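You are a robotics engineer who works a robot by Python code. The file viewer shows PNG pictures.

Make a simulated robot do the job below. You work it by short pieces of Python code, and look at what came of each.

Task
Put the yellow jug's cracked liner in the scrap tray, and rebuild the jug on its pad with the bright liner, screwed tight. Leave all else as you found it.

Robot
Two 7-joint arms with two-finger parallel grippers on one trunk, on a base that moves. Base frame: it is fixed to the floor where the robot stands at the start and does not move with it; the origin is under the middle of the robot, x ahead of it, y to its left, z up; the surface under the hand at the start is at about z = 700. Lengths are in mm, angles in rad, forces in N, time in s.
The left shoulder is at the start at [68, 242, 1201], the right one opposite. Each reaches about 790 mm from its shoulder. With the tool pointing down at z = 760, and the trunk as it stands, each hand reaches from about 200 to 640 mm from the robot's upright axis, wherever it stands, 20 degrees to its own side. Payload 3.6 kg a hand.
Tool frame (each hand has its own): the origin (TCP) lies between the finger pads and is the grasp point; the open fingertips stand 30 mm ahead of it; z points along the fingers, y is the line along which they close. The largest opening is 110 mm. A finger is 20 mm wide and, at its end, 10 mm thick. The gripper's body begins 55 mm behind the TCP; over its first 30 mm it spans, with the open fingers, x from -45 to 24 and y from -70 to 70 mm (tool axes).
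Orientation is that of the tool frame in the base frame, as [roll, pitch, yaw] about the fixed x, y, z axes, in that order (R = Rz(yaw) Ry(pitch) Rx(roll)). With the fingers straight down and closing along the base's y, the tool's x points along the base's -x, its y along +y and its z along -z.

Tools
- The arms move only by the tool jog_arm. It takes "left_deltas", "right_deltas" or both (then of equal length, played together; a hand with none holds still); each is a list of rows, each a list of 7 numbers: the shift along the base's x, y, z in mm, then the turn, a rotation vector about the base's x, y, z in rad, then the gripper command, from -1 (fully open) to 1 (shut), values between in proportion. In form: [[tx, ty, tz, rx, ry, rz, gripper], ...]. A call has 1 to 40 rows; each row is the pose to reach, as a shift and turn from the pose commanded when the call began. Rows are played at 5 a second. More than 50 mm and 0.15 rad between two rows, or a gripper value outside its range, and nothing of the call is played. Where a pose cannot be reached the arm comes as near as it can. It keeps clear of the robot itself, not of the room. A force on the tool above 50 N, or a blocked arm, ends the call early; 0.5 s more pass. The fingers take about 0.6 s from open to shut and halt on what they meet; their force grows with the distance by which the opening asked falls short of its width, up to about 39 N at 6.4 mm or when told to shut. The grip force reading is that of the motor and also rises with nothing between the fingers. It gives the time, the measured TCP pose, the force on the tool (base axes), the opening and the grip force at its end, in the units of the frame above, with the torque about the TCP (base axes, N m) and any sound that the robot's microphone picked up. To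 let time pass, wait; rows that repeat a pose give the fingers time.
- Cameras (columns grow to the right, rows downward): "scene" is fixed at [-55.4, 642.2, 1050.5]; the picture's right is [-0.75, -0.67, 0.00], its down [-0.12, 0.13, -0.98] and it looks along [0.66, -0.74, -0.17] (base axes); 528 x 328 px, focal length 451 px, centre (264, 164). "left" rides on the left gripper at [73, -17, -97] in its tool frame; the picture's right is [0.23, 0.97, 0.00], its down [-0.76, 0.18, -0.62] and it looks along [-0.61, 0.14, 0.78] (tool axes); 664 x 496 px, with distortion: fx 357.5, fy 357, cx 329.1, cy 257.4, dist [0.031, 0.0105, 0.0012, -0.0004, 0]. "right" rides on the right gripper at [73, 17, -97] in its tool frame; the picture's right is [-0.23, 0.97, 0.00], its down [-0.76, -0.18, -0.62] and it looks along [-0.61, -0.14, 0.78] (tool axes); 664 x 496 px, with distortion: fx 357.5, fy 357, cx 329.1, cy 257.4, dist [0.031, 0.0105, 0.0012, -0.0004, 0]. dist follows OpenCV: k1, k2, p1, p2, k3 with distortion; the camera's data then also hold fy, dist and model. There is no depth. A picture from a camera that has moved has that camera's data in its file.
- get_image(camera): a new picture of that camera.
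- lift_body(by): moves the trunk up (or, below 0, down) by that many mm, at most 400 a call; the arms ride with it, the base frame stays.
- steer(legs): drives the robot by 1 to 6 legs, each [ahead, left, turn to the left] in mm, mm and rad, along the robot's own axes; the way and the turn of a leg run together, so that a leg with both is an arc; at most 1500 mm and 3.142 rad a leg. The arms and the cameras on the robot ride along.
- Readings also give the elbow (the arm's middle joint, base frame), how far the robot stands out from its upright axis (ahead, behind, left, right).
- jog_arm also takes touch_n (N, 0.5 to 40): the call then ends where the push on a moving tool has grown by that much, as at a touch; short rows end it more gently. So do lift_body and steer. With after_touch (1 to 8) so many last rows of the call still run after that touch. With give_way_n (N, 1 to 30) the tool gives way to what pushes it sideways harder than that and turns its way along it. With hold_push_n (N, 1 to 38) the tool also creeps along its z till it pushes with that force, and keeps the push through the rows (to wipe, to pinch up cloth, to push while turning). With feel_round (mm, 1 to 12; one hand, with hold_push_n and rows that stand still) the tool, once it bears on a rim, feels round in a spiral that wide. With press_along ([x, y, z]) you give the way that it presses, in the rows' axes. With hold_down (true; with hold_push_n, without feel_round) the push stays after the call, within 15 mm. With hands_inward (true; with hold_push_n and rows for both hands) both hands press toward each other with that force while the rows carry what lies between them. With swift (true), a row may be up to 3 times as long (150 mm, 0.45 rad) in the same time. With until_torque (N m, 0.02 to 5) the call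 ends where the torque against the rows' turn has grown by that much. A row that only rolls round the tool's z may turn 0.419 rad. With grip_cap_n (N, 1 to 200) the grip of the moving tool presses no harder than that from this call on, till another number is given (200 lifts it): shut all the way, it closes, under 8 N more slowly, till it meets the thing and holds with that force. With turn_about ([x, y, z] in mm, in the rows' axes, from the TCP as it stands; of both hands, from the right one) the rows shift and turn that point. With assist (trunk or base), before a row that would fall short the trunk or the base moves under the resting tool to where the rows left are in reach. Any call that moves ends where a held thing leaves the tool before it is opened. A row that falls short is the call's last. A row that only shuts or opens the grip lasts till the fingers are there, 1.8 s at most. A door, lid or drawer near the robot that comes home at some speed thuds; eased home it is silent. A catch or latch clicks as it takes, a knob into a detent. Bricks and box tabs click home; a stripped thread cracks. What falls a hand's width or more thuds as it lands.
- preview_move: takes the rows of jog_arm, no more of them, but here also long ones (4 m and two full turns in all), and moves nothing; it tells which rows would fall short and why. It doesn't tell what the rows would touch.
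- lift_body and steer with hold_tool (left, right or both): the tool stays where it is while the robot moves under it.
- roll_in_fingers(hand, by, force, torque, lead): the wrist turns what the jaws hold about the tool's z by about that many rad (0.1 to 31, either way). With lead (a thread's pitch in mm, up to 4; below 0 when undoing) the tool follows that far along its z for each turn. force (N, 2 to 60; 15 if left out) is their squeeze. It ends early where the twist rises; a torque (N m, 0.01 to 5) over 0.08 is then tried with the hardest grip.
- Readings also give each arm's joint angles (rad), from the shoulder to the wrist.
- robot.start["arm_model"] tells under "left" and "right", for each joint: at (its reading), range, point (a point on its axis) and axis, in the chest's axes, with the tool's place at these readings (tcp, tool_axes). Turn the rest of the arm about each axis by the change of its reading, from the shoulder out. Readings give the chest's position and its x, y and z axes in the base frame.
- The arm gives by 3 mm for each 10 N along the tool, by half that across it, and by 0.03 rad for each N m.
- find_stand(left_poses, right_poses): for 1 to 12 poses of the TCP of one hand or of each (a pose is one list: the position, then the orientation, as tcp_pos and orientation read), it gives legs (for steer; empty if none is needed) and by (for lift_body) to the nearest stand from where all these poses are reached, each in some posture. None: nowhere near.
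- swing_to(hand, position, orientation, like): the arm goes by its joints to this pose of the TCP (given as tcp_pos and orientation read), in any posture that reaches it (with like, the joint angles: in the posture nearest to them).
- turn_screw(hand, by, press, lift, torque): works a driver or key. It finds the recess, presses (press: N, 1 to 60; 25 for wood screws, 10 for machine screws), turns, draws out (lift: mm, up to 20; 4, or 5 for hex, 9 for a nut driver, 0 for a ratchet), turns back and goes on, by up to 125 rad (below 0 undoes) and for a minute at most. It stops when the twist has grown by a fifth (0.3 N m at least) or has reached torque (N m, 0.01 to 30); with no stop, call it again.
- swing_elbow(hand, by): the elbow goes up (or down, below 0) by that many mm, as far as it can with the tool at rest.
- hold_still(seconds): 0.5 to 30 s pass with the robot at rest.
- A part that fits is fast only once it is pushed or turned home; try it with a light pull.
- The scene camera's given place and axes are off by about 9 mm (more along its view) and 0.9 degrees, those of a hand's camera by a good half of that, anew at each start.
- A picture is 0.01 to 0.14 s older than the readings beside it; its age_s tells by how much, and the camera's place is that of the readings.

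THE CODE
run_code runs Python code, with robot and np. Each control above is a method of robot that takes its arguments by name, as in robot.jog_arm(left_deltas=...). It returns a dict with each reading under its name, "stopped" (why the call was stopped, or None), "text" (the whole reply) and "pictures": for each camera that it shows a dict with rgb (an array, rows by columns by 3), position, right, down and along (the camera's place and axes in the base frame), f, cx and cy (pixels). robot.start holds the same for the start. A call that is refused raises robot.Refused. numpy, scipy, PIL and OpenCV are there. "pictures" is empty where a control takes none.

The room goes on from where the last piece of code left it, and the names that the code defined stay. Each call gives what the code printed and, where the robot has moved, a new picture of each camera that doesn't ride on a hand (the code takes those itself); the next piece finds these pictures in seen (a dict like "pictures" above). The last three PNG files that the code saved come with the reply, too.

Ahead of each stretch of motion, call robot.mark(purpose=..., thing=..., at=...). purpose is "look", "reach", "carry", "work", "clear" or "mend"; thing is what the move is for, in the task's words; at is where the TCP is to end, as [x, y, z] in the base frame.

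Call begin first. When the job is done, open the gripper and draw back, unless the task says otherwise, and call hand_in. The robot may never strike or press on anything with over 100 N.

Request:
begin()

```text
The code runs in /workdir/runs/start0.
time_s: 0.0
left_tcp_pos: [411.5, -34.2, 1010.7]
left_orientation: [-3.141, -0.002, 3.141]
left_ft_force: [-1.1, 0.5, -0.2]
left_ft_torque: [-0.03, 0.02, -0.01]
left_width: 109.8
left_finger_force: 0.1
left_joint angles: [1.759, 0.136, -1.63, 1.707, 2.194, -1.829, 2.145]
left_elbow: [380.3, 254.8, 1216.3]
right_tcp_pos: [318.6, -443.8, 990.5]
right_orientation: [-3.141, 0.0, -3.141]
right_ft_force: [-0.2, -0.3, 0.9]
right_ft_torque: [-0.02, -0.01, -0.02]
right_width: 109.8
right_finger_force: 0.0
right_joint angles: [0.185, 2.053, -0.457, 2.21, -1.686, 1.155, -3.004]
right_elbow: [87.7, -525.8, 1335.0]
trunk travel left (down, up): [-317.0, 446.0]
robot x, y, heading: [1.6, -0.3, 0.001]
stands out: [469.0, 270.0, 312.0, 599.0]
chest position: [47.2, -1.0, 1203.1]
chest axes: [[0.9911, 0.0, -0.1333], [0.0, 1.0, 0.0002], [0.1333, -0.0002, 0.9911]]
at 0 s; pictures: scene
```

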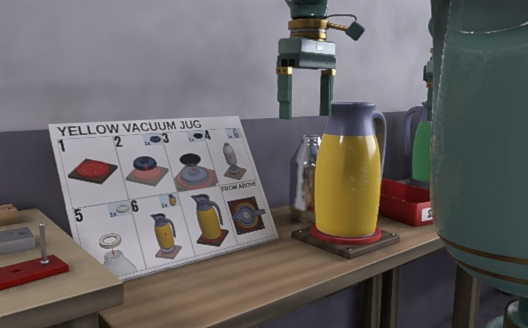

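```python
from PIL import Image
import json
print(robot.start.keys())
print({k:v for k,v in robot.start.items() if k not in ('pictures','text')})
P={}
for c in ['scene','left','right']:
    r=robot.get_image(camera=c)
    p=r['pictures'][c]
    P[c]=p
    print(c,{k:v for k,v in p.items() if k!='rgb'})
    im=Image.fromarray(p['rgb'])
    if c=='scene': im=im.resize((im.width*3,im.height*3),Image.LANCZOS)
    else: im=im.resize((im.width*2,im.height*2),Image.LANCZOS)
    im.save(f'{c}0.png')
```

```text
dict_keys(['stopped', 'text', 'time_s', 'left_tcp_pos', 'left_orientation', 'left_ft_force', 'left_ft_torque', 'left_width', 'left_finger_force', 'left_joint angles', 'left_elbow', 'right_tcp_pos', 'right_orientation', 'right_ft_force', 'right_ft_torque', 'right_width', 'right_finger_force', 'right_joint angles', 'right_elbow', 'trunk travel left (down, up)', 'robot x, y, heading', 'stands out', 'chest position', 'chest axes', 'pictures', 'arm_model'])
{'stopped': None, 'time_s': 0.0, 'left_tcp_pos': [411.5, -34.2, 1010.7], 'left_orientation': [-3.141, -0.002, 3.141], 'left_ft_force': [-1.1, 0.5, -0.2], 'left_ft_torque': [-0.03, 0.02, -0.01], 'left_width': 109.8, 'left_finger_force': 0.1, 'left_joint angles': [1.759, 0.136, -1.63, 1.707, 2.194, -1.829, 2.145], 'left_elbow': [380.3, 254.8, 1216.3], 'right_tcp_pos': [318.6, -443.8, 990.5], 'right_orientation': [-3.141, 0.0, -3.141], 'right_ft_force': [-0.2, -0.3, 0.9], 'right_ft_torque': [-0.02, -0.01, -0.02], 'right_width': 109.8, 'right_finger_force': 0.0, 'right_joint angles': [0.185, 2.053, -0.457, 2.21, -1.686, 1.155, -3.004], 'right_elbow': [87.7, -525.8, 1335.0], 'trunk travel left (down, up)': [-317.0, 446.0], 'robot x, y, heading': [1.6, -0.3, 0.001], 'stands out': [469.0, 270.0, 312.0, 599.0], 'chest position': [47.2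, -1.0, 1203.1], 'chest axes': [[0.9911, 0.0, -0.1333], [0.0, 1.0, 0.0002], [0.1333, -0.0002, 0.9911]], 'arm_model': {'left': {'at': [1.75982, 0.13544, -1.63049, 1.70658, 2.19423, -1.82858, 2.14484], 'range': [[-1.15192, 2.96706], [-0.40143, 2.56563], [-2.56563, 2.56563], [0.03491, 2.51327], [-2.86234, 2.86234], [-2.86234, 2.86234], [-3.00197, 3.00197]], 'point': [[19.4, 173.9, 0.2], [19.4, 242.0, 0.2], [110.5, 254.6, 17.6], [327.2, 255.3, 57.4], [356.9, 163.3, 57.4], [359.0, -32.2, 46.0], [366.3, -32.2, -8.5]], 'axis': [[0.0, -1.0, 0.0002], [-0.1884, 0.0002, 0.9821], [-0.9731, -0.1351, -0.1867], [0.1802, 0.0589, -0.9819], [-0.0106, 0.9983, 0.0579], [-0.7879, 0.4695, 0.3985], [-0.1336, 0.0001, 0.991]], 'slides': [False, False, False, False, False, False, False], 'tcp': [384.3, -32.2, -142.3], 'tool_axes': [[-0.991, -0.0011, -0.1335], [-0.0011, 1.0, -0.0003], [0.1336, -0.0001, -0.991]]}, 'right': {'at': [0.18448, 2.05198, -0.45763, 2.20889, -1.68599, 1.15558, -3.00458], 'range': [[-1.15192, 2.96706], [-0.40143, 2.56563], [-2.56563, 2.56563], [0.03491, 2.51327], [-2.86234, 2.86234], [-2.86234, 2.86234], [-3.00197, 3.00197]], 'point': [[19.4, -173.4, 0.2], [19.4, -241.5, 0.3], [11.5, -324.4, 42.9], [20.7, -524.0, 135.9], [110.5, -514.8, 101.4], [270.5, -443.6, 13.7], [277.8, -443.6, -40.8]], 'axis': [[0.0, -1.0, 0.0002], [-0.983, 0.0, -0.1838], [-0.0851, -0.8863, 0.4552], [0.2882, 0.4154, 0.8628], [0.8168, 0.3636, -0.4479], [-0.05, 0.8578, -0.5116], [0.1332, -0.0002, -0.9911]], 'slides': [False, False, False, False, False, False, False], 'tcp': [295.8, -443.6, -174.6], 'tool_axes': [[-0.9911, 0.0007, -0.1332], [0.0007, 1.0, -0.0002], [0.1332, -0.0002, -0.9911]]}}}
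scene {'position': array([ -55.4,  642.2, 1050.5]), 'right': array([-0.7465, -0.6654,  0.    ]), 'down': array([-0.1154,  0.1294, -0.9848]), 'along': array([ 0.6553, -0.7352, -0.1734]), 'f': 450.6, 'cx': 264.0, 'cy': 164.0, 'age_s': 0.026}
left {'position': array([ 339.2,  -50.2, 1108.6]), 'right': array([-2.280e-01,  9.737e-01,  8.000e-04]), 'down': array([0.762 , 0.1778, 0.6226]), 'along': array([ 0.6061,  0.1426, -0.7825]), 'f': 357.5, 'cx': 329.1, 'cy': 257.4, 'fy': 357.0, 'dist': array([ 0.031 ,  0.0105,  0.0012, -0.0004,  0.    ]), 'model': 'radial', 'age_s': 0.028}
right {'position': array([ 244.5, -427.2, 1088.3]), 'right': array([ 2.291e-01,  9.734e-01, -8.000e-04]), 'down': array([ 0.7608, -0.1785,  0.624 ]), 'along': array([ 0.6072, -0.1436, -0.7814]), 'f': 357.5, 'cx': 329.1, 'cy': 257.4, 'fy': 357.0, 'dist': array([ 0.031 ,  0.0105,  0.0012, -0.0004,  0.    ]), 'model': 'radial', 'age_s': 0.032}
at 0 s; pictures: scene0.png, left0.png, right0.png
```

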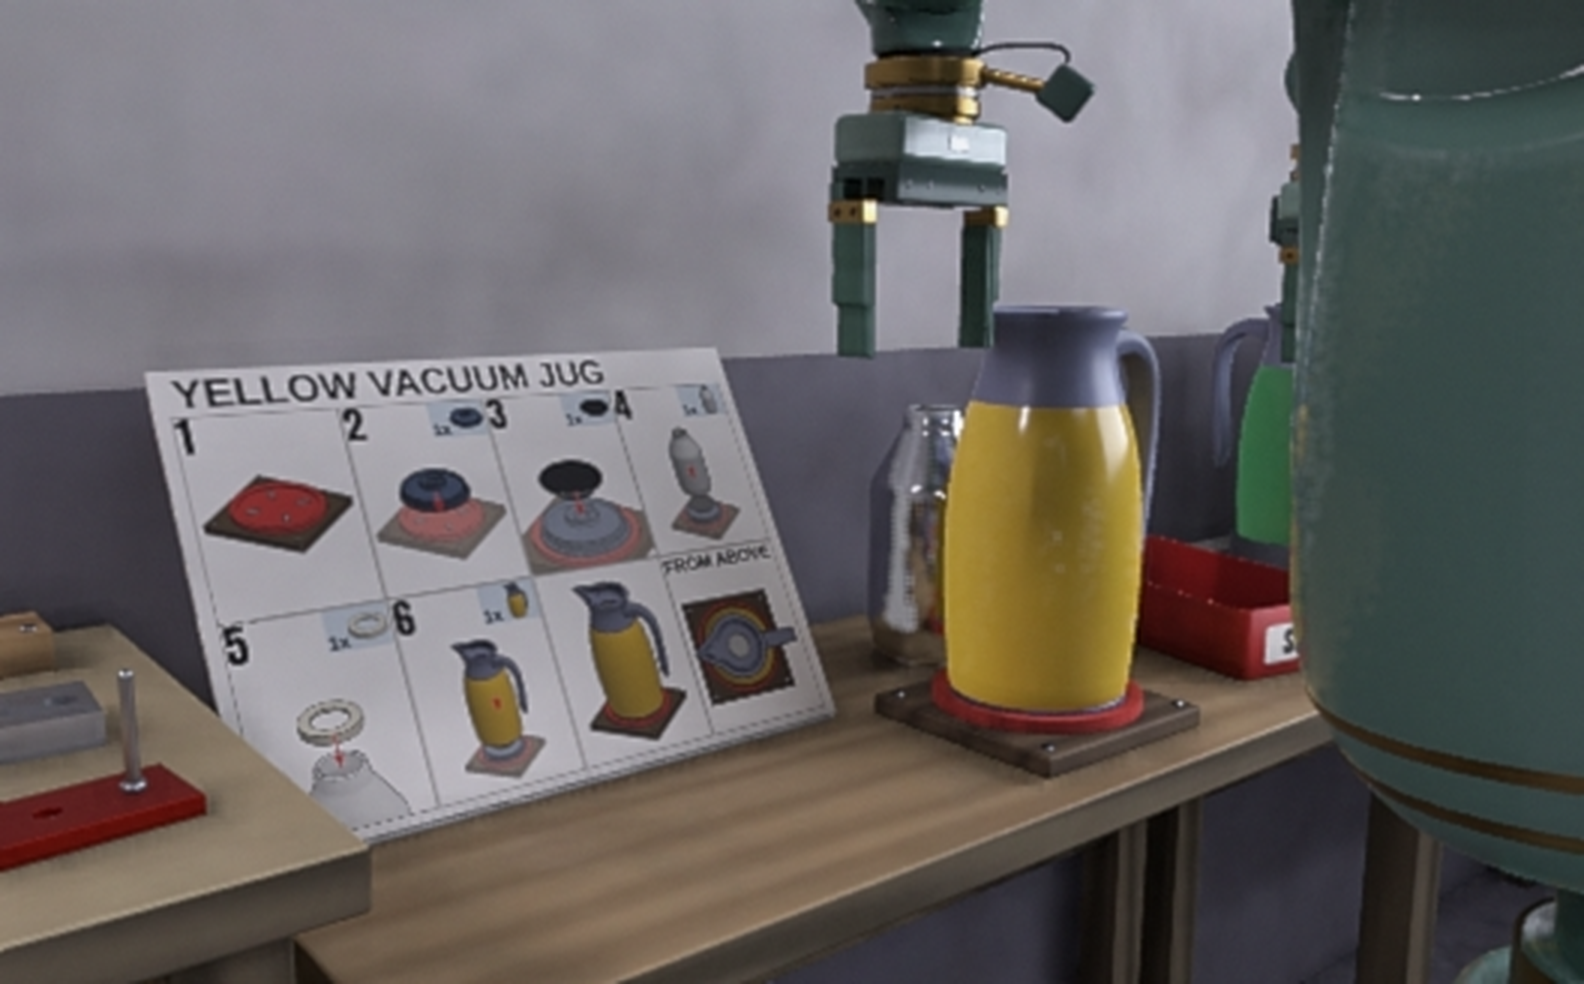

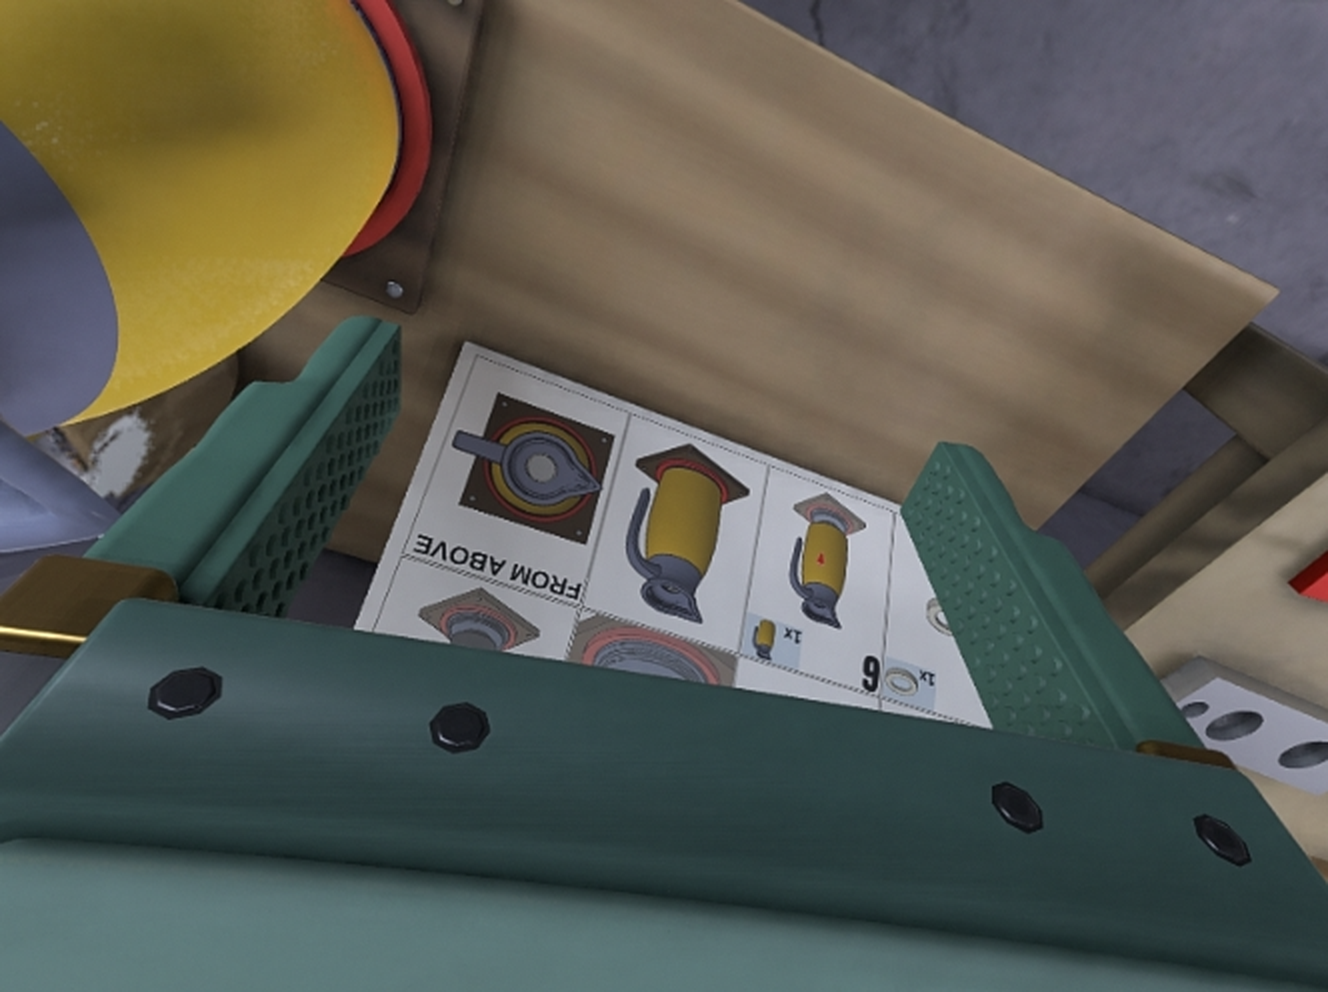

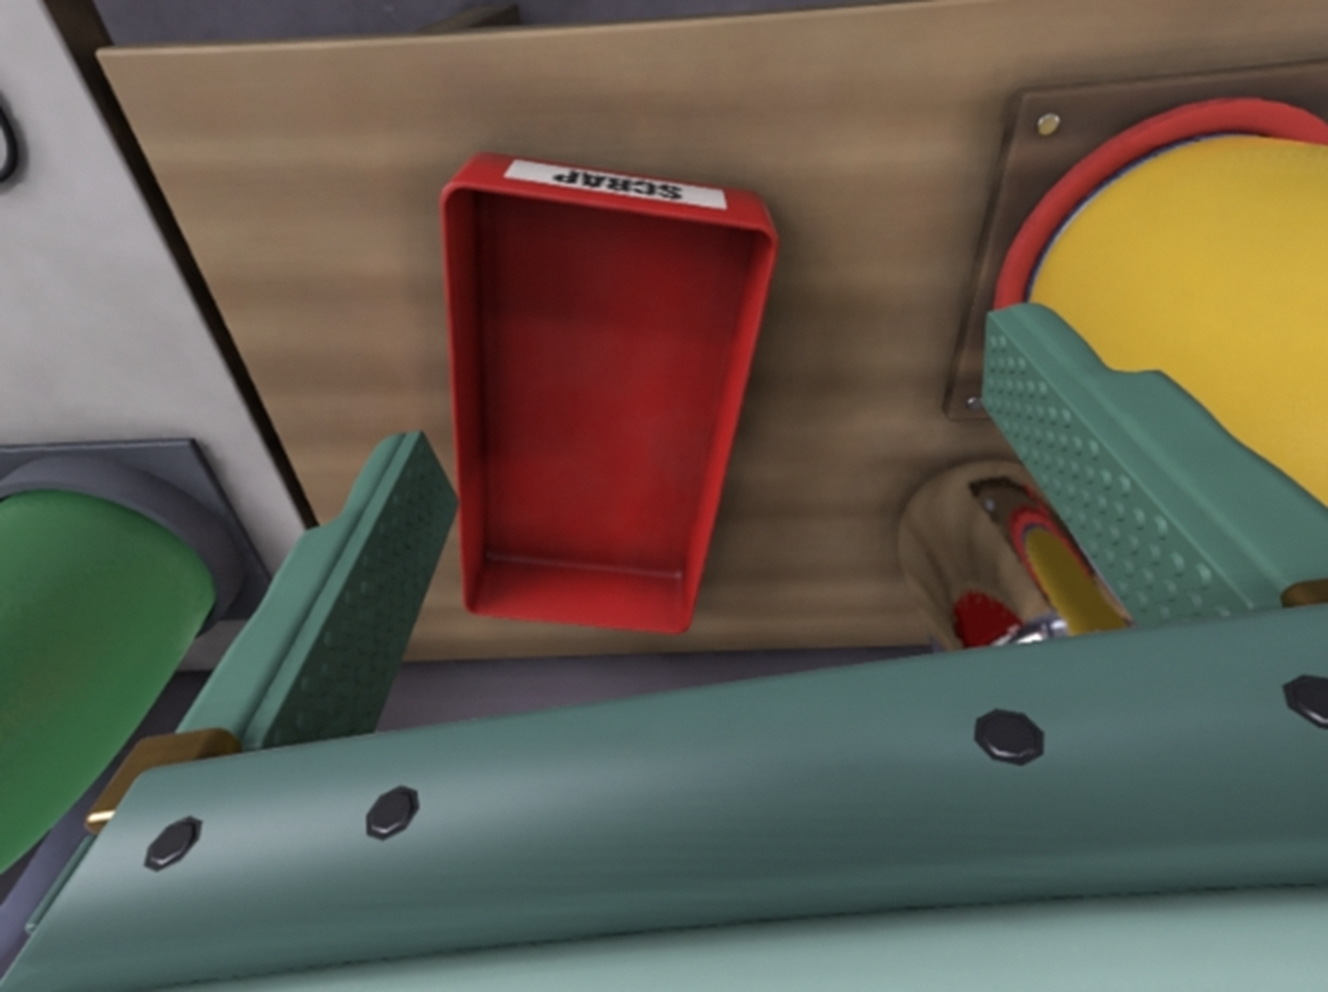

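```python
import cv2
from scipy.spatial.transform import Rotation as Rot
def shot(c,n=6):
    ims=[];p=None
    for i in range(n):
        p=robot.get_image(camera=c)['pictures'][c]
        ims.append(p['rgb'].astype(float))
    p=dict(p); p['rgb']=np.clip(np.mean(ims,0),0,255).astype(np.uint8)
    return p
def crop(p,x0,y0,x1,y1,s,name,grid=0,gain=1.0):
    a=p['rgb'] if isinstance(p,dict) else p
    im=np.clip(a[y0:y1,x0:x1].astype(float)*gain,0,255).astype(np.uint8)
    im=cv2.resize(im,None,fx=s,fy=s,interpolation=cv2.INTER_CUBIC)
    if grid:
        for x in range((x0//grid+1)*grid,x1,grid):
            X=int((x-x0+0.5)*s); cv2.line(im,(X,0),(X,10),(255,255,0),1); cv2.putText(im,str(x),(X+2,20),0,0.4,(255,255,0),1)
        for y in range((y0//grid+1)*grid,y1,grid):
            Y=int((y-y0+0.5)*s); cv2.line(im,(0,Y),(10,Y),(255,255,0),1); cv2.putText(im,str(y),(12,Y+4),0,0.4,(255,255,0),1)
    Image.fromarray(im).save(name)
def ray(p,u,v):
    if 'dist' in p:
        K=np.array([[p['f'],0,p['cx']],[0,p['fy'],p['cy']],[0,0,1.]])
        x,y=cv2.undistortPoints(np.array([[[u,v]]],float),K,np.array(p['dist'],float))[0,0]
    else:
        x,y=(u-p['cx'])/p['f'],(v-p['cy'])/p['f']
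    d=x*np.array(p['right'])+y*np.array(p['down'])+np.array(p['along'])
    return np.array(p['position'],float),d/np.linalg.norm(d)
def onz(p,u,v,z):
    o,d=ray(p,u,v); return o+d*(z-o[2])/d[2]
def proj(p,X):
    X=np.atleast_2d(np.array(X,float))-p['position']
    c=np.stack([X@p['right'],X@p['down'],X@p['along']],1)
    x,y=c[:,0]/c[:,2],c[:,1]/c[:,2]
    if 'dist' in p:
        k1,k2,p1,p2,k3=p['dist']; r2=x*x+y*y; g=1+k1*r2+k2*r2*r2+k3*r2**3
        xd=x*g+2*p1*x*y+p2*(r2+2*x*x); yd=y*g+p1*(r2+2*y*y)+2*p2*x*y
        return np.stack([xd*p['f']+p['cx'],yd*p['fy']+p['cy']],1)
    return np.stack([x*p['f']+p['cx'],y*p['f']+p['cy']],1)
def tri(*obs):
    A=np.zeros((3,3));b=np.zeros(3);R=[]
    for p,u,v in obs:
        o,d=ray(p,u,v);M=np.eye(3)-np.outer(d,d);A+=M;b+=M@o;R.append((o,M))
    X=np.linalg.solve(A,b)
    return X,[float(np.linalg.norm(M@(X-o))) for o,M in R]
S0=shot('scene',12);L0=shot('left');R0=shot('right')
crop(S0,45,110,285,285,6,'a.png',20)
crop(S0,275,90,445,270,7,'b.png',20)
crop(L0,170,160,510,370,4,'c.png',20)
```

```text
at 0 s; pictures: a.png, b.png, c.png
```

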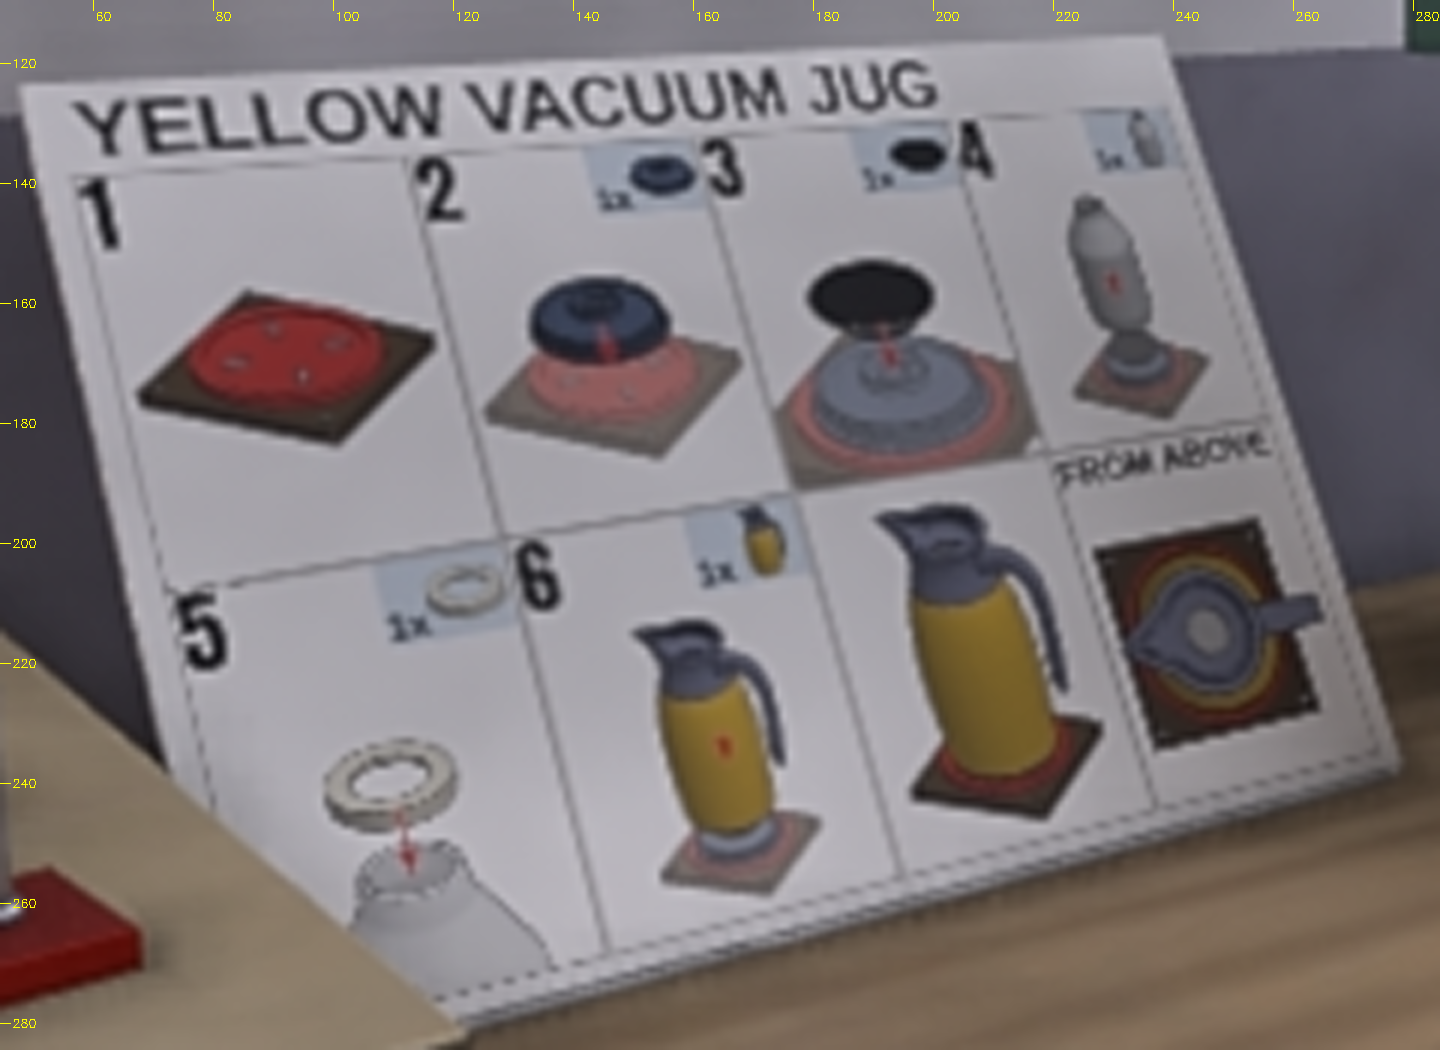

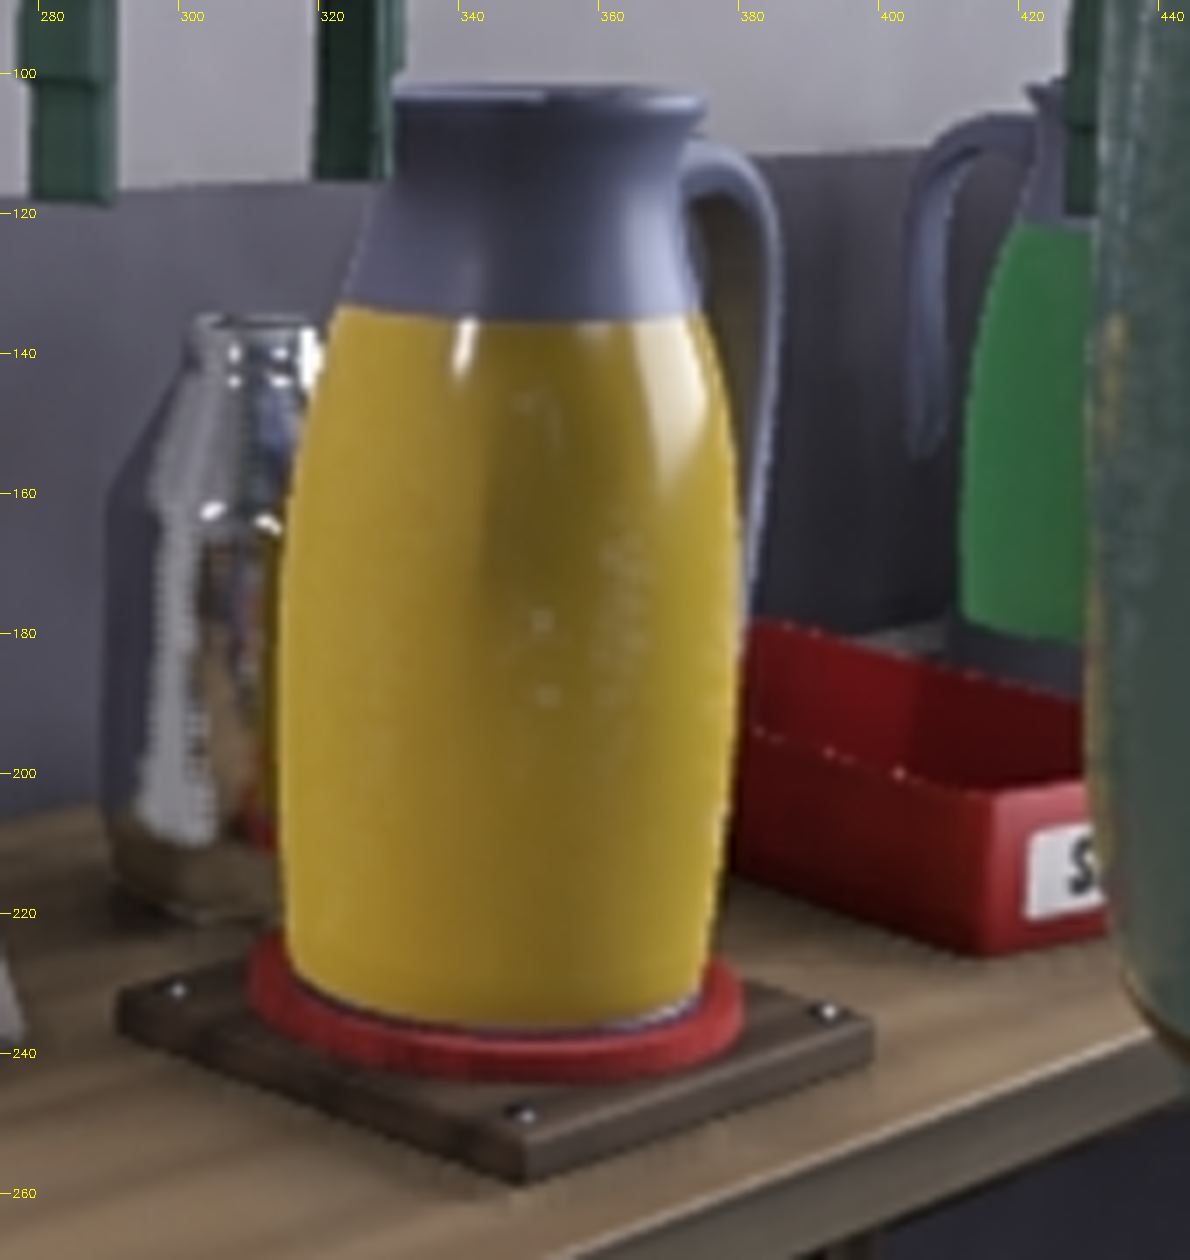

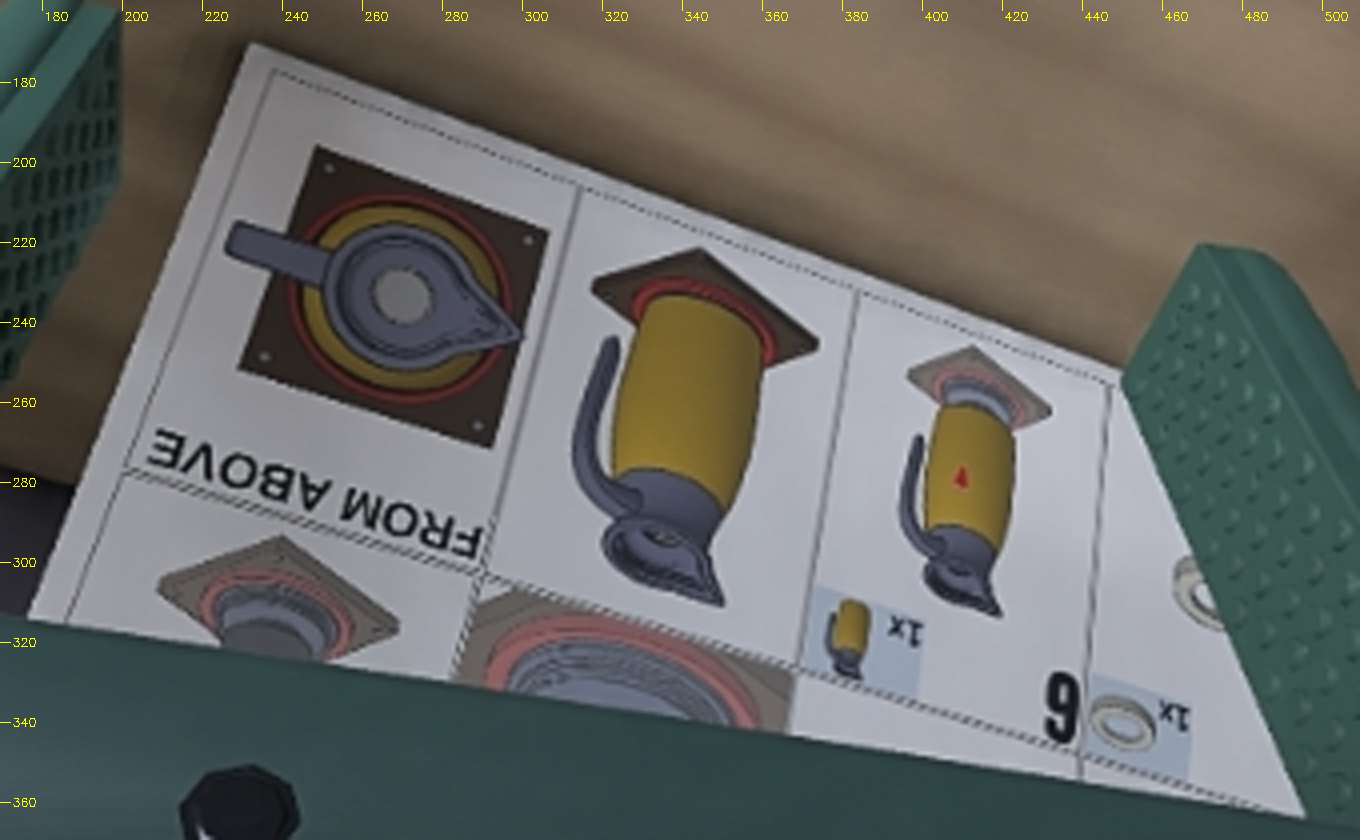

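```python
crop(L0,0,0,260,290,4,'a.png',20)
crop(R0,420,0,664,340,4,'b.png',20)
print(tri((S0,299.6,230.5),(L0,197,144.5)))
print(tri((S0,349,248),(L0,227.5,0)))
print(tri((S0,392.5,233.7),(R0,524,62)))
for z in (700,715):
  print(z,[onz(R0,u,v,z).round() for u,v in [(524,62),(487,201.5),(49,25),(235,78),(375,95),(243,278),(342,287),(205,330),(460,323)]])
  print([onz(L0,u,v,z).round() for u,v in [(197,144.5),(227.5,0),(639,145),(233,171),(365,0)]])
```

```text
(array([ 528.59288413, -151.85555598,  721.032351  ]), [11.886833435779087, 11.886833435779064])
(array([ 387.31197345, -125.65220568,  724.81189768]), [8.400681389859763, 8.400681389859862])
(array([ 360.48813451, -266.86541776,  720.44466399]), [10.445325321394984, 10.445325321394982])
700 [array([ 356., -263.,  700.]), array([ 505., -290.,  700.]), array([ 230., -681.,  700.]), array([ 304., -537.,  700.]), array([ 351., -405.,  700.]), array([ 555., -629.,  700.]), array([ 606., -493.,  700.]), array([ 649., -733.,  700.]), array([ 727., -324.,  700.])]
[array([ 527., -163.,  700.]), array([ 383., -135.,  700.]), array([415., 331., 700.]), array([ 551., -121.,  700.]), array([353., -13., 700.])]
715 [array([ 352., -269.,  715.]), array([ 495., -295.,  715.]), array([ 231., -671.,  715.]), array([ 302., -533.,  715.]), array([ 347., -406.,  715.]), array([ 543., -621.,  715.]), array([ 592., -490.,  715.]), array([ 633., -721.,  715.]), array([ 708., -328.,  715.])]
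[array([ 520., -159.,  715.]), array([ 381., -132.,  715.]), array([412., 317., 715.]), array([ 543., -118.,  715.]), array([353., -14., 715.])]
at 0 s; pictures: a.png, b.png
```

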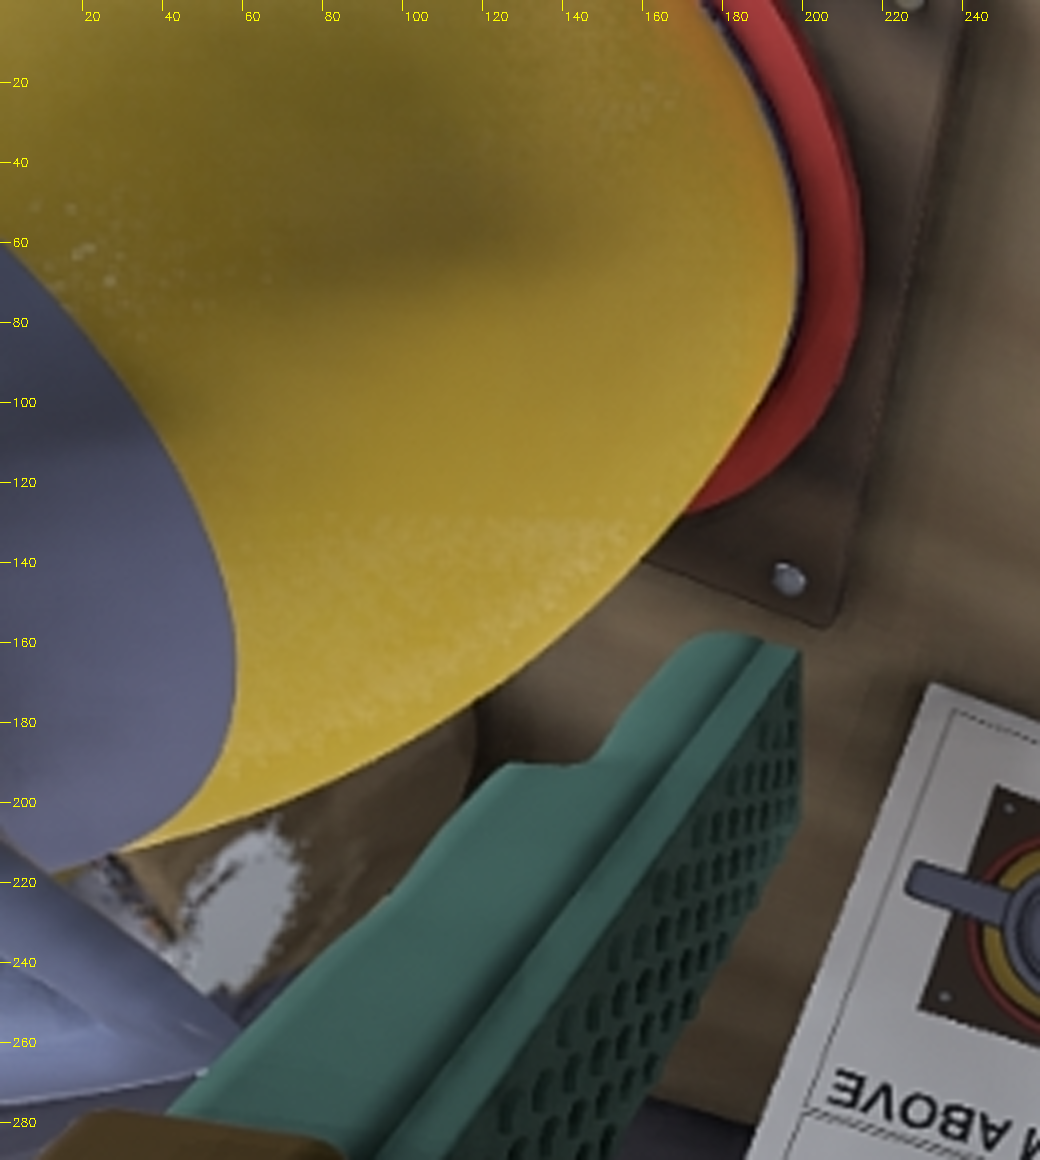

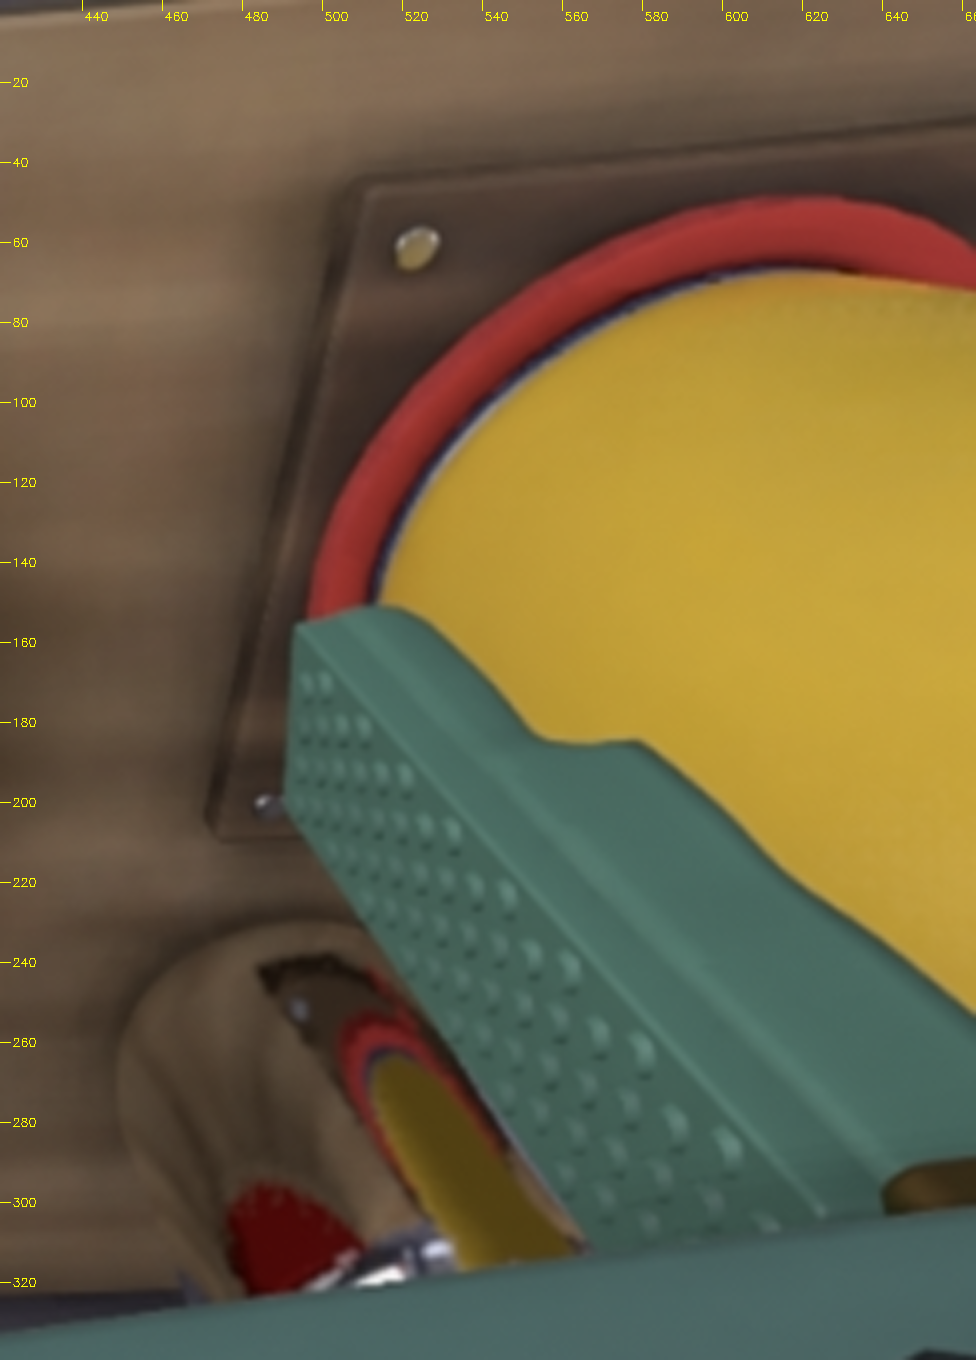

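```python
def Rof(o): return Rot.from_euler('xyz',o).as_matrix()
st=robot.start
def toolpts(st,h,pts): return np.array(st[h+'_tcp_pos'])+np.array(pts,float)@Rof(st[h+'_orientation']).T
tips=[[10,-54.9,30],[-10,-54.9,30],[10,54.9,30],[-10,54.9,30]]
print(proj(L0,toolpts(st,'left',tips)).round(1))
print(proj(R0,toolpts(st,'right',tips)).round(1))
tips2=tips+[[10,-64.9,30],[-10,-64.9,30],[10,64.9,30],[-10,64.9,30]]
print(proj(S0,toolpts(st,'left',tips2)).round(1))
print(proj(S0,toolpts(st,'right',tips2)).round(1))
crop(S0,265,0,375,130,9,'a.png',10)
crop(R0,150,130,560,300,3,'b.png',20)
crop(L0,150,130,560,300,3,'c.png',20)
```

```text
[[186.9 151.1]
 [187.7 198. ]
 [461.9 210. ]
 [441.4 247.7]]
[[196.9 213.7]
 [217.3 250.9]
 [469.6 155.4]
 [469.  201.6]]
[[341.3 122.3]
 [332.3 121.7]
 [306.5 126.2]
 [297.2 125.6]
 [344.1 121.9]
 [335.2 121.4]
 [303.  126.6]
 [293.6 126. ]]
[[465.  122.3]
 [456.5 121.9]
 [448.5 125.4]
 [439.6 124.9]
 [466.3 122.1]
 [457.9 121.6]
 [446.8 125.7]
 [437.9 125.1]]
at 0 s; pictures: a.png, b.png, c.png
```

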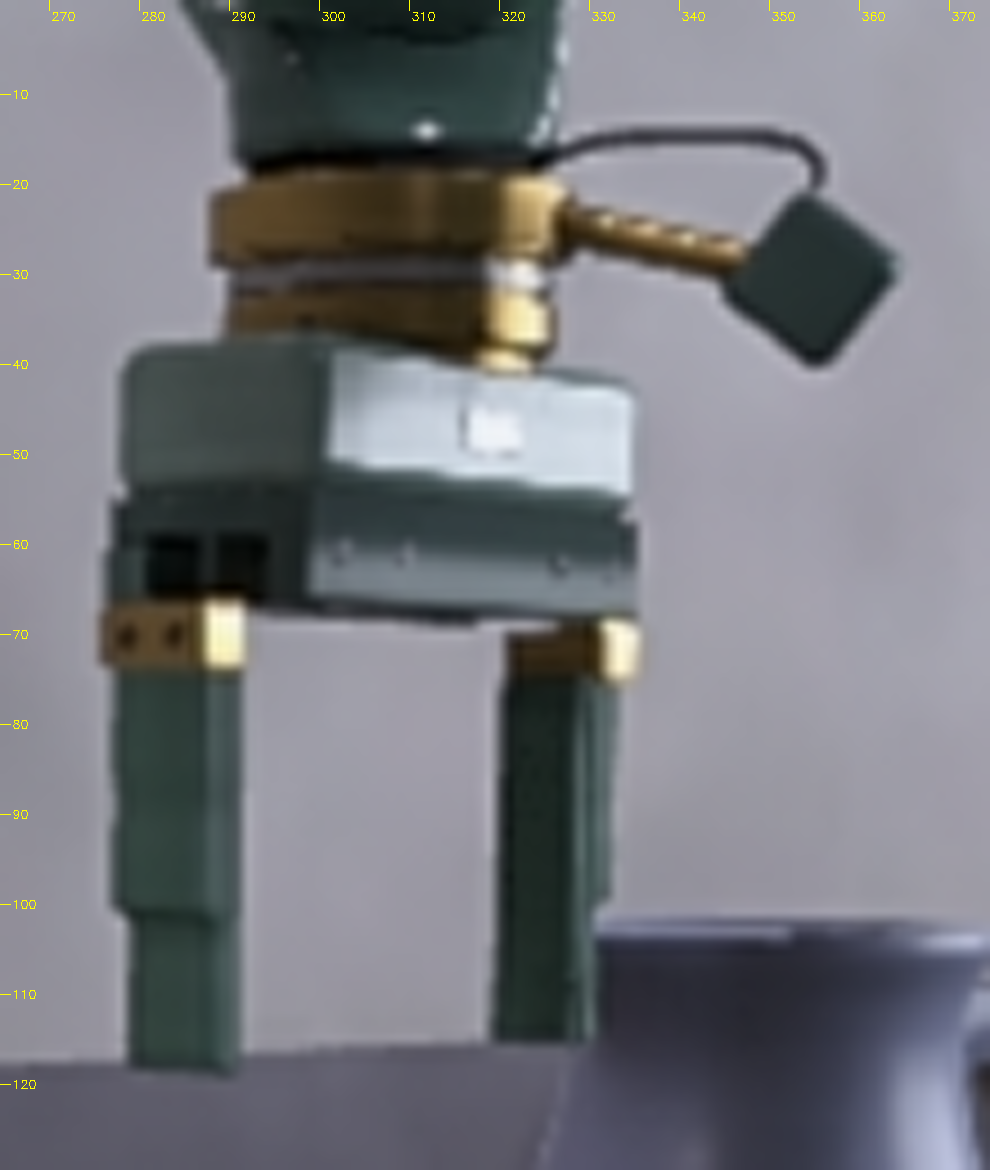

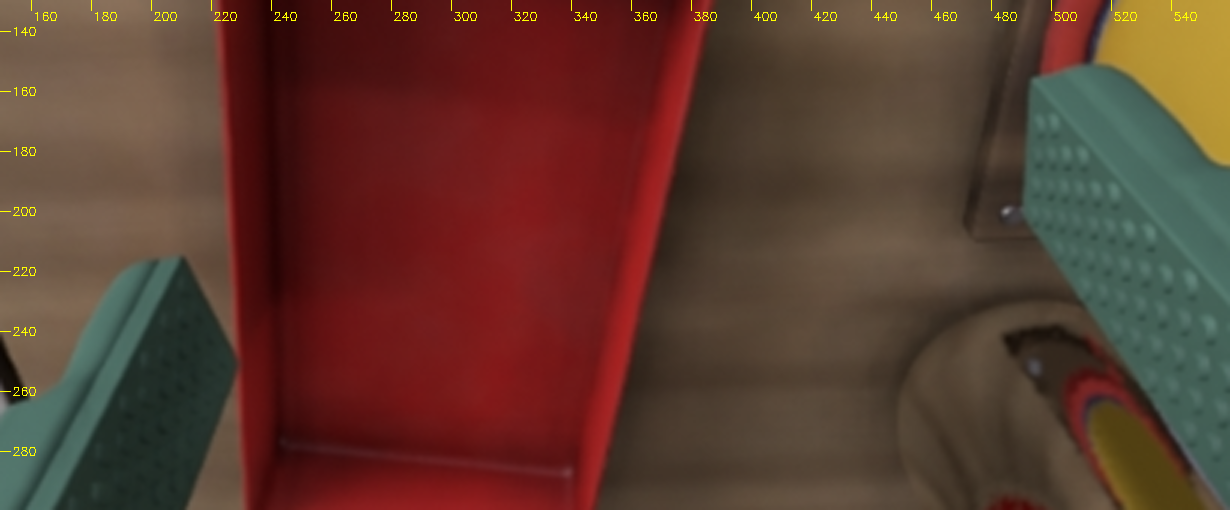

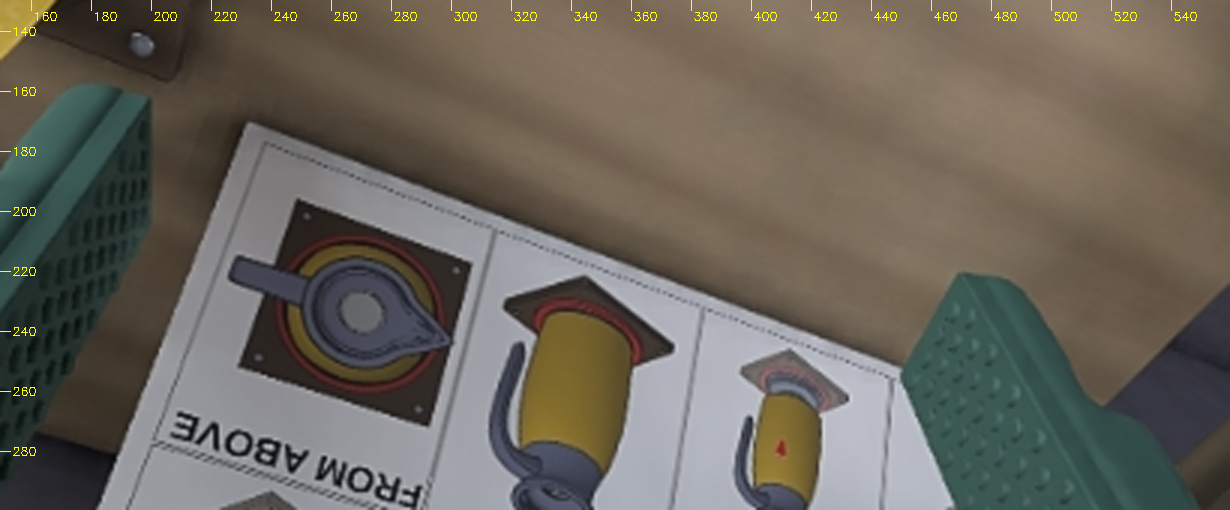

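```python
from scipy.optimize import least_squares
for p,c in ((S0,'scene'),(L0,'left'),(R0,'right')): p['cam']=c
CAL={c:np.zeros(6) for c in ('scene','left','right')}
def cor(p,cal=None):
    v=(CAL if cal is None else cal)[p['cam']]
    B=np.stack([p['right'],p['down'],p['along']],1).astype(float)
    U,_,Vt=np.linalg.svd(B);B=U@Vt
    q=dict(p); q['position']=np.array(p['position'],float)+B@v[:3]
    B2=B@Rot.from_rotvec(v[3:]).as_matrix()
    q['right'],q['down'],q['along']=B2.T
    return q
OBS=[];FIX=[]
def ob(p,n,u,v,s=0.7): OBS.append((p,n,u,v,s))
def fx(p,st,h,pt,u,v,s=1.0): FIX.append((p,np.array(st[h+'_tcp_pos']),Rof(st[h+'_orientation']),np.array(pt,float),u,v,s))
for pt,uv in zip(tips,[(199.5,161.8),(199.8,204),(469.5,220.5),(450,255)]): fx(L0,st,'left',pt,*uv,1.2)
for pt,uv in zip(tips,[(210.7,215.2),(228.7,250.5),(493.3,155.5),(490.5,199)]): fx(R0,st,'right',pt,*uv,1.2)
fx(S0,st,'left',[10,54.9,30],291.3,118.7,0.8);fx(S0,st,'left',[-10,64.9,30],278.7,118.2,0.8)
fx(S0,st,'left',[-10,-54.9,30],319.2,115.2,0.8);fx(S0,st,'left',[10,-64.9,30],330.6,115.2,0.8)
fx(S0,st,'right',[-10,64.9,30],427,120.2,1.0)
ob(S0,'sFL',299.8,230.8);ob(L0,'sFL',196.5,144.2)
ob(S0,'sNL',349,248.3);ob(L0,'sNL',226.7,-2,1.5)
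ob(S0,'sNR',392.6,234);ob(R0,'sNR',523.3,61.5)
ob(R0,'sFR',486.3,201)
for n,a,b in [('c0',(277.5,237.5),(232,170)),('c1',(226.7,200.7),(292.3,271.2)),('c2',(254.2,195.7),(228.8,251.5)),('c3',(264,227.5),(248.3,195.5)),('c4',(236.8,234.3),(306.5,217.3)),('c5',(165,233.7),(409.8,278.5)),('t0',(98.5,312),(639,145))]:
    ob(S0,n,*a,0.8);ob(L0,n,*b,0.8)
PTS={'sFR':np.array([495,-295,715.])}
def bundle(verbose=True):
    global FG
    names=sorted({o[1] for o in OBS})
    for n in names:
        if n not in PTS:
            os_=[(cor(o[0]),o[2],o[3]) for o in OBS if o[1]==n]
            PTS[n]=tri(*os_)[0] if len(os_)>1 else onz(*os_[0],750)
    cams=['scene','left','right']
    x0=np.concatenate([CAL[c] for c in cams]+[np.zeros(3)]+[PTS[n] for n in names])
    def res(x,split=False):
        cal={c:x[6*i:6*i+6] for i,c in enumerate(cams)};g=x[18:21]
        pts={n:x[21+3*i:24+3*i] for i,n in enumerate(names)}
        cache={}
        def C(p):
            if id(p) not in cache: cache[id(p)]=cor(p,cal)
            return cache[id(p)]
        r1=[(proj(C(p),pts[n])[0]-[u,v])/s for p,n,u,v,s in OBS]
        r2=[]
        for p,t,R,pt,u,v,s in FIX:
            q=pt+[np.sign(pt[0])*g[0],np.sign(pt[1])*g[1],g[2]]
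            r2.append((proj(C(p),t+R@q)[0]-[u,v])/s)
        r3=[cal['scene']/[7,7,12,.011,.011,.011],cal['left']/[3.5,3.5,5,.007,.007,.007],cal['right']/[3.5,3.5,5,.007,.007,.007],g/[1,0.4,0.7]]
        a,b,c,d=[pts[k] for k in ('sNL','sFL','sFR','sNR')]
        r3+=[(np.array([a[2],b[2],c[2],d[2]])-np.mean([a[2],b[2],c[2],d[2]]))/0.3,(a+c-b-d)[:2]/0.3,(np.array([-(b-a)[1],(b-a)[0]])+(d-a)[:2])/0.3]
        r3+=[EXTRA(pts)]
        if split: return r1,r2,r3
        return np.concatenate([np.ravel(r1),np.ravel(r2)]+r3)
    s=least_squares(res,x0,x_scale=np.concatenate([[1,1,1,.002,.002,.002]*3,np.ones(len(x0)-18)]),loss='soft_l1',f_scale=2)
    x=s.x
    for i,c in enumerate(cams): CAL[c]=x[6*i:6*i+6]
    for i,n in enumerate(names): PTS[n]=x[21+3*i:24+3*i]
    FG=x[18:21]
    if verbose:
        r1,r2,r3=res(x,True)
        for c in cams: print(c,CAL[c][:3].round(1),np.degrees(CAL[c][3:]).round(2))
        print('finger',FG.round(2),'cost',s.cost)
        for n in names: print(n,PTS[n].round(1),[ (o[0]['cam'][0],tuple((r*o[4]).round(1).tolist())) for o,r in zip(OBS,r1) if o[1]==n])
        print([tuple((r*f[6]).round(1).tolist()) for f,r in zip(FIX,r2)])
EXTRA=lambda pts: np.array([(pts['t0'][2]-700)/3])
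bundle()
print('pad centre',np.mean([PTS[k] for k in ('sNL','sFL','sFR','sNR')],0),np.linalg.norm(PTS['sNL']-PTS['sFL']))
```

```text
scene [37.9 21.4 -2.1] [ 0.42 -0.75 -1.02]
left [-4.6 -3.7 -2.7] [-0.3   0.14  0.35]
right [-5.6 -0.1  3.4] [ 0.14 -0.39 -0.13]
finger [-0.67  0.33  0.05] cost 164.63872067949043
c0 [ 550.7 -126.2  695. ] [('s', (0.4, 0.1)), ('l', (0.1, 0.2))]
c1 [619.9 -33.2 784.5] [('s', (0.3, 0.3)), ('l', (0.1, 0.2))]
c2 [ 606.4 -108.5  784.7] [('s', (1.0, 0.6)), ('l', (0.2, 0.5))]
c3 [ 567.4 -100.7  719.9] [('s', (1.0, 0.4)), ('l', (0.2, 0.5))]
c4 [582.  -26.1 719.3] [('s', (-0.3, -0.2)), ('l', (-0.1, -0.2))]
c5 [628.7 126.5 747.1] [('s', (-1.1, -1.0)), ('l', (-0.3, -0.9))]
sFL [ 518.4 -163.4  712.9] [('s', (-0.4, -1.2)), ('l', (0.1, -0.3))]
sFR [ 492.1 -305.4  712.9] [('r', (-0.1, 0.2))]
sNL [ 376.3 -137.1  712.9] [('s', (-2.4, -0.4)), ('l', (-1.1, -2.7))]
sNR [ 350.  -279.2  713. ] [('s', (-0.9, 0.9)), ('r', (-0.1, -0.2))]
t0 [447.6 354.4 707.3] [('s', (3.0, 17.5)), ('l', (0.4, 32.5))]
[(0.1, 1.3), (-0.3, 1.3), (-0.2, -2.3), (0.0, -2.8), (-0.1, -0.2), (0.3, -0.1), (-0.3, -0.3), (0.2, 0.7), (-0.7, -1.1), (-0.2, -1.0), (0.4, -0.3), (0.1, -0.0), (1.4, 1.6)]
pad centre [ 434.17101425 -221.2653045   712.92263686] 144.50180492610627
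at 0 s; pictures: none, as the robot has not moved
```

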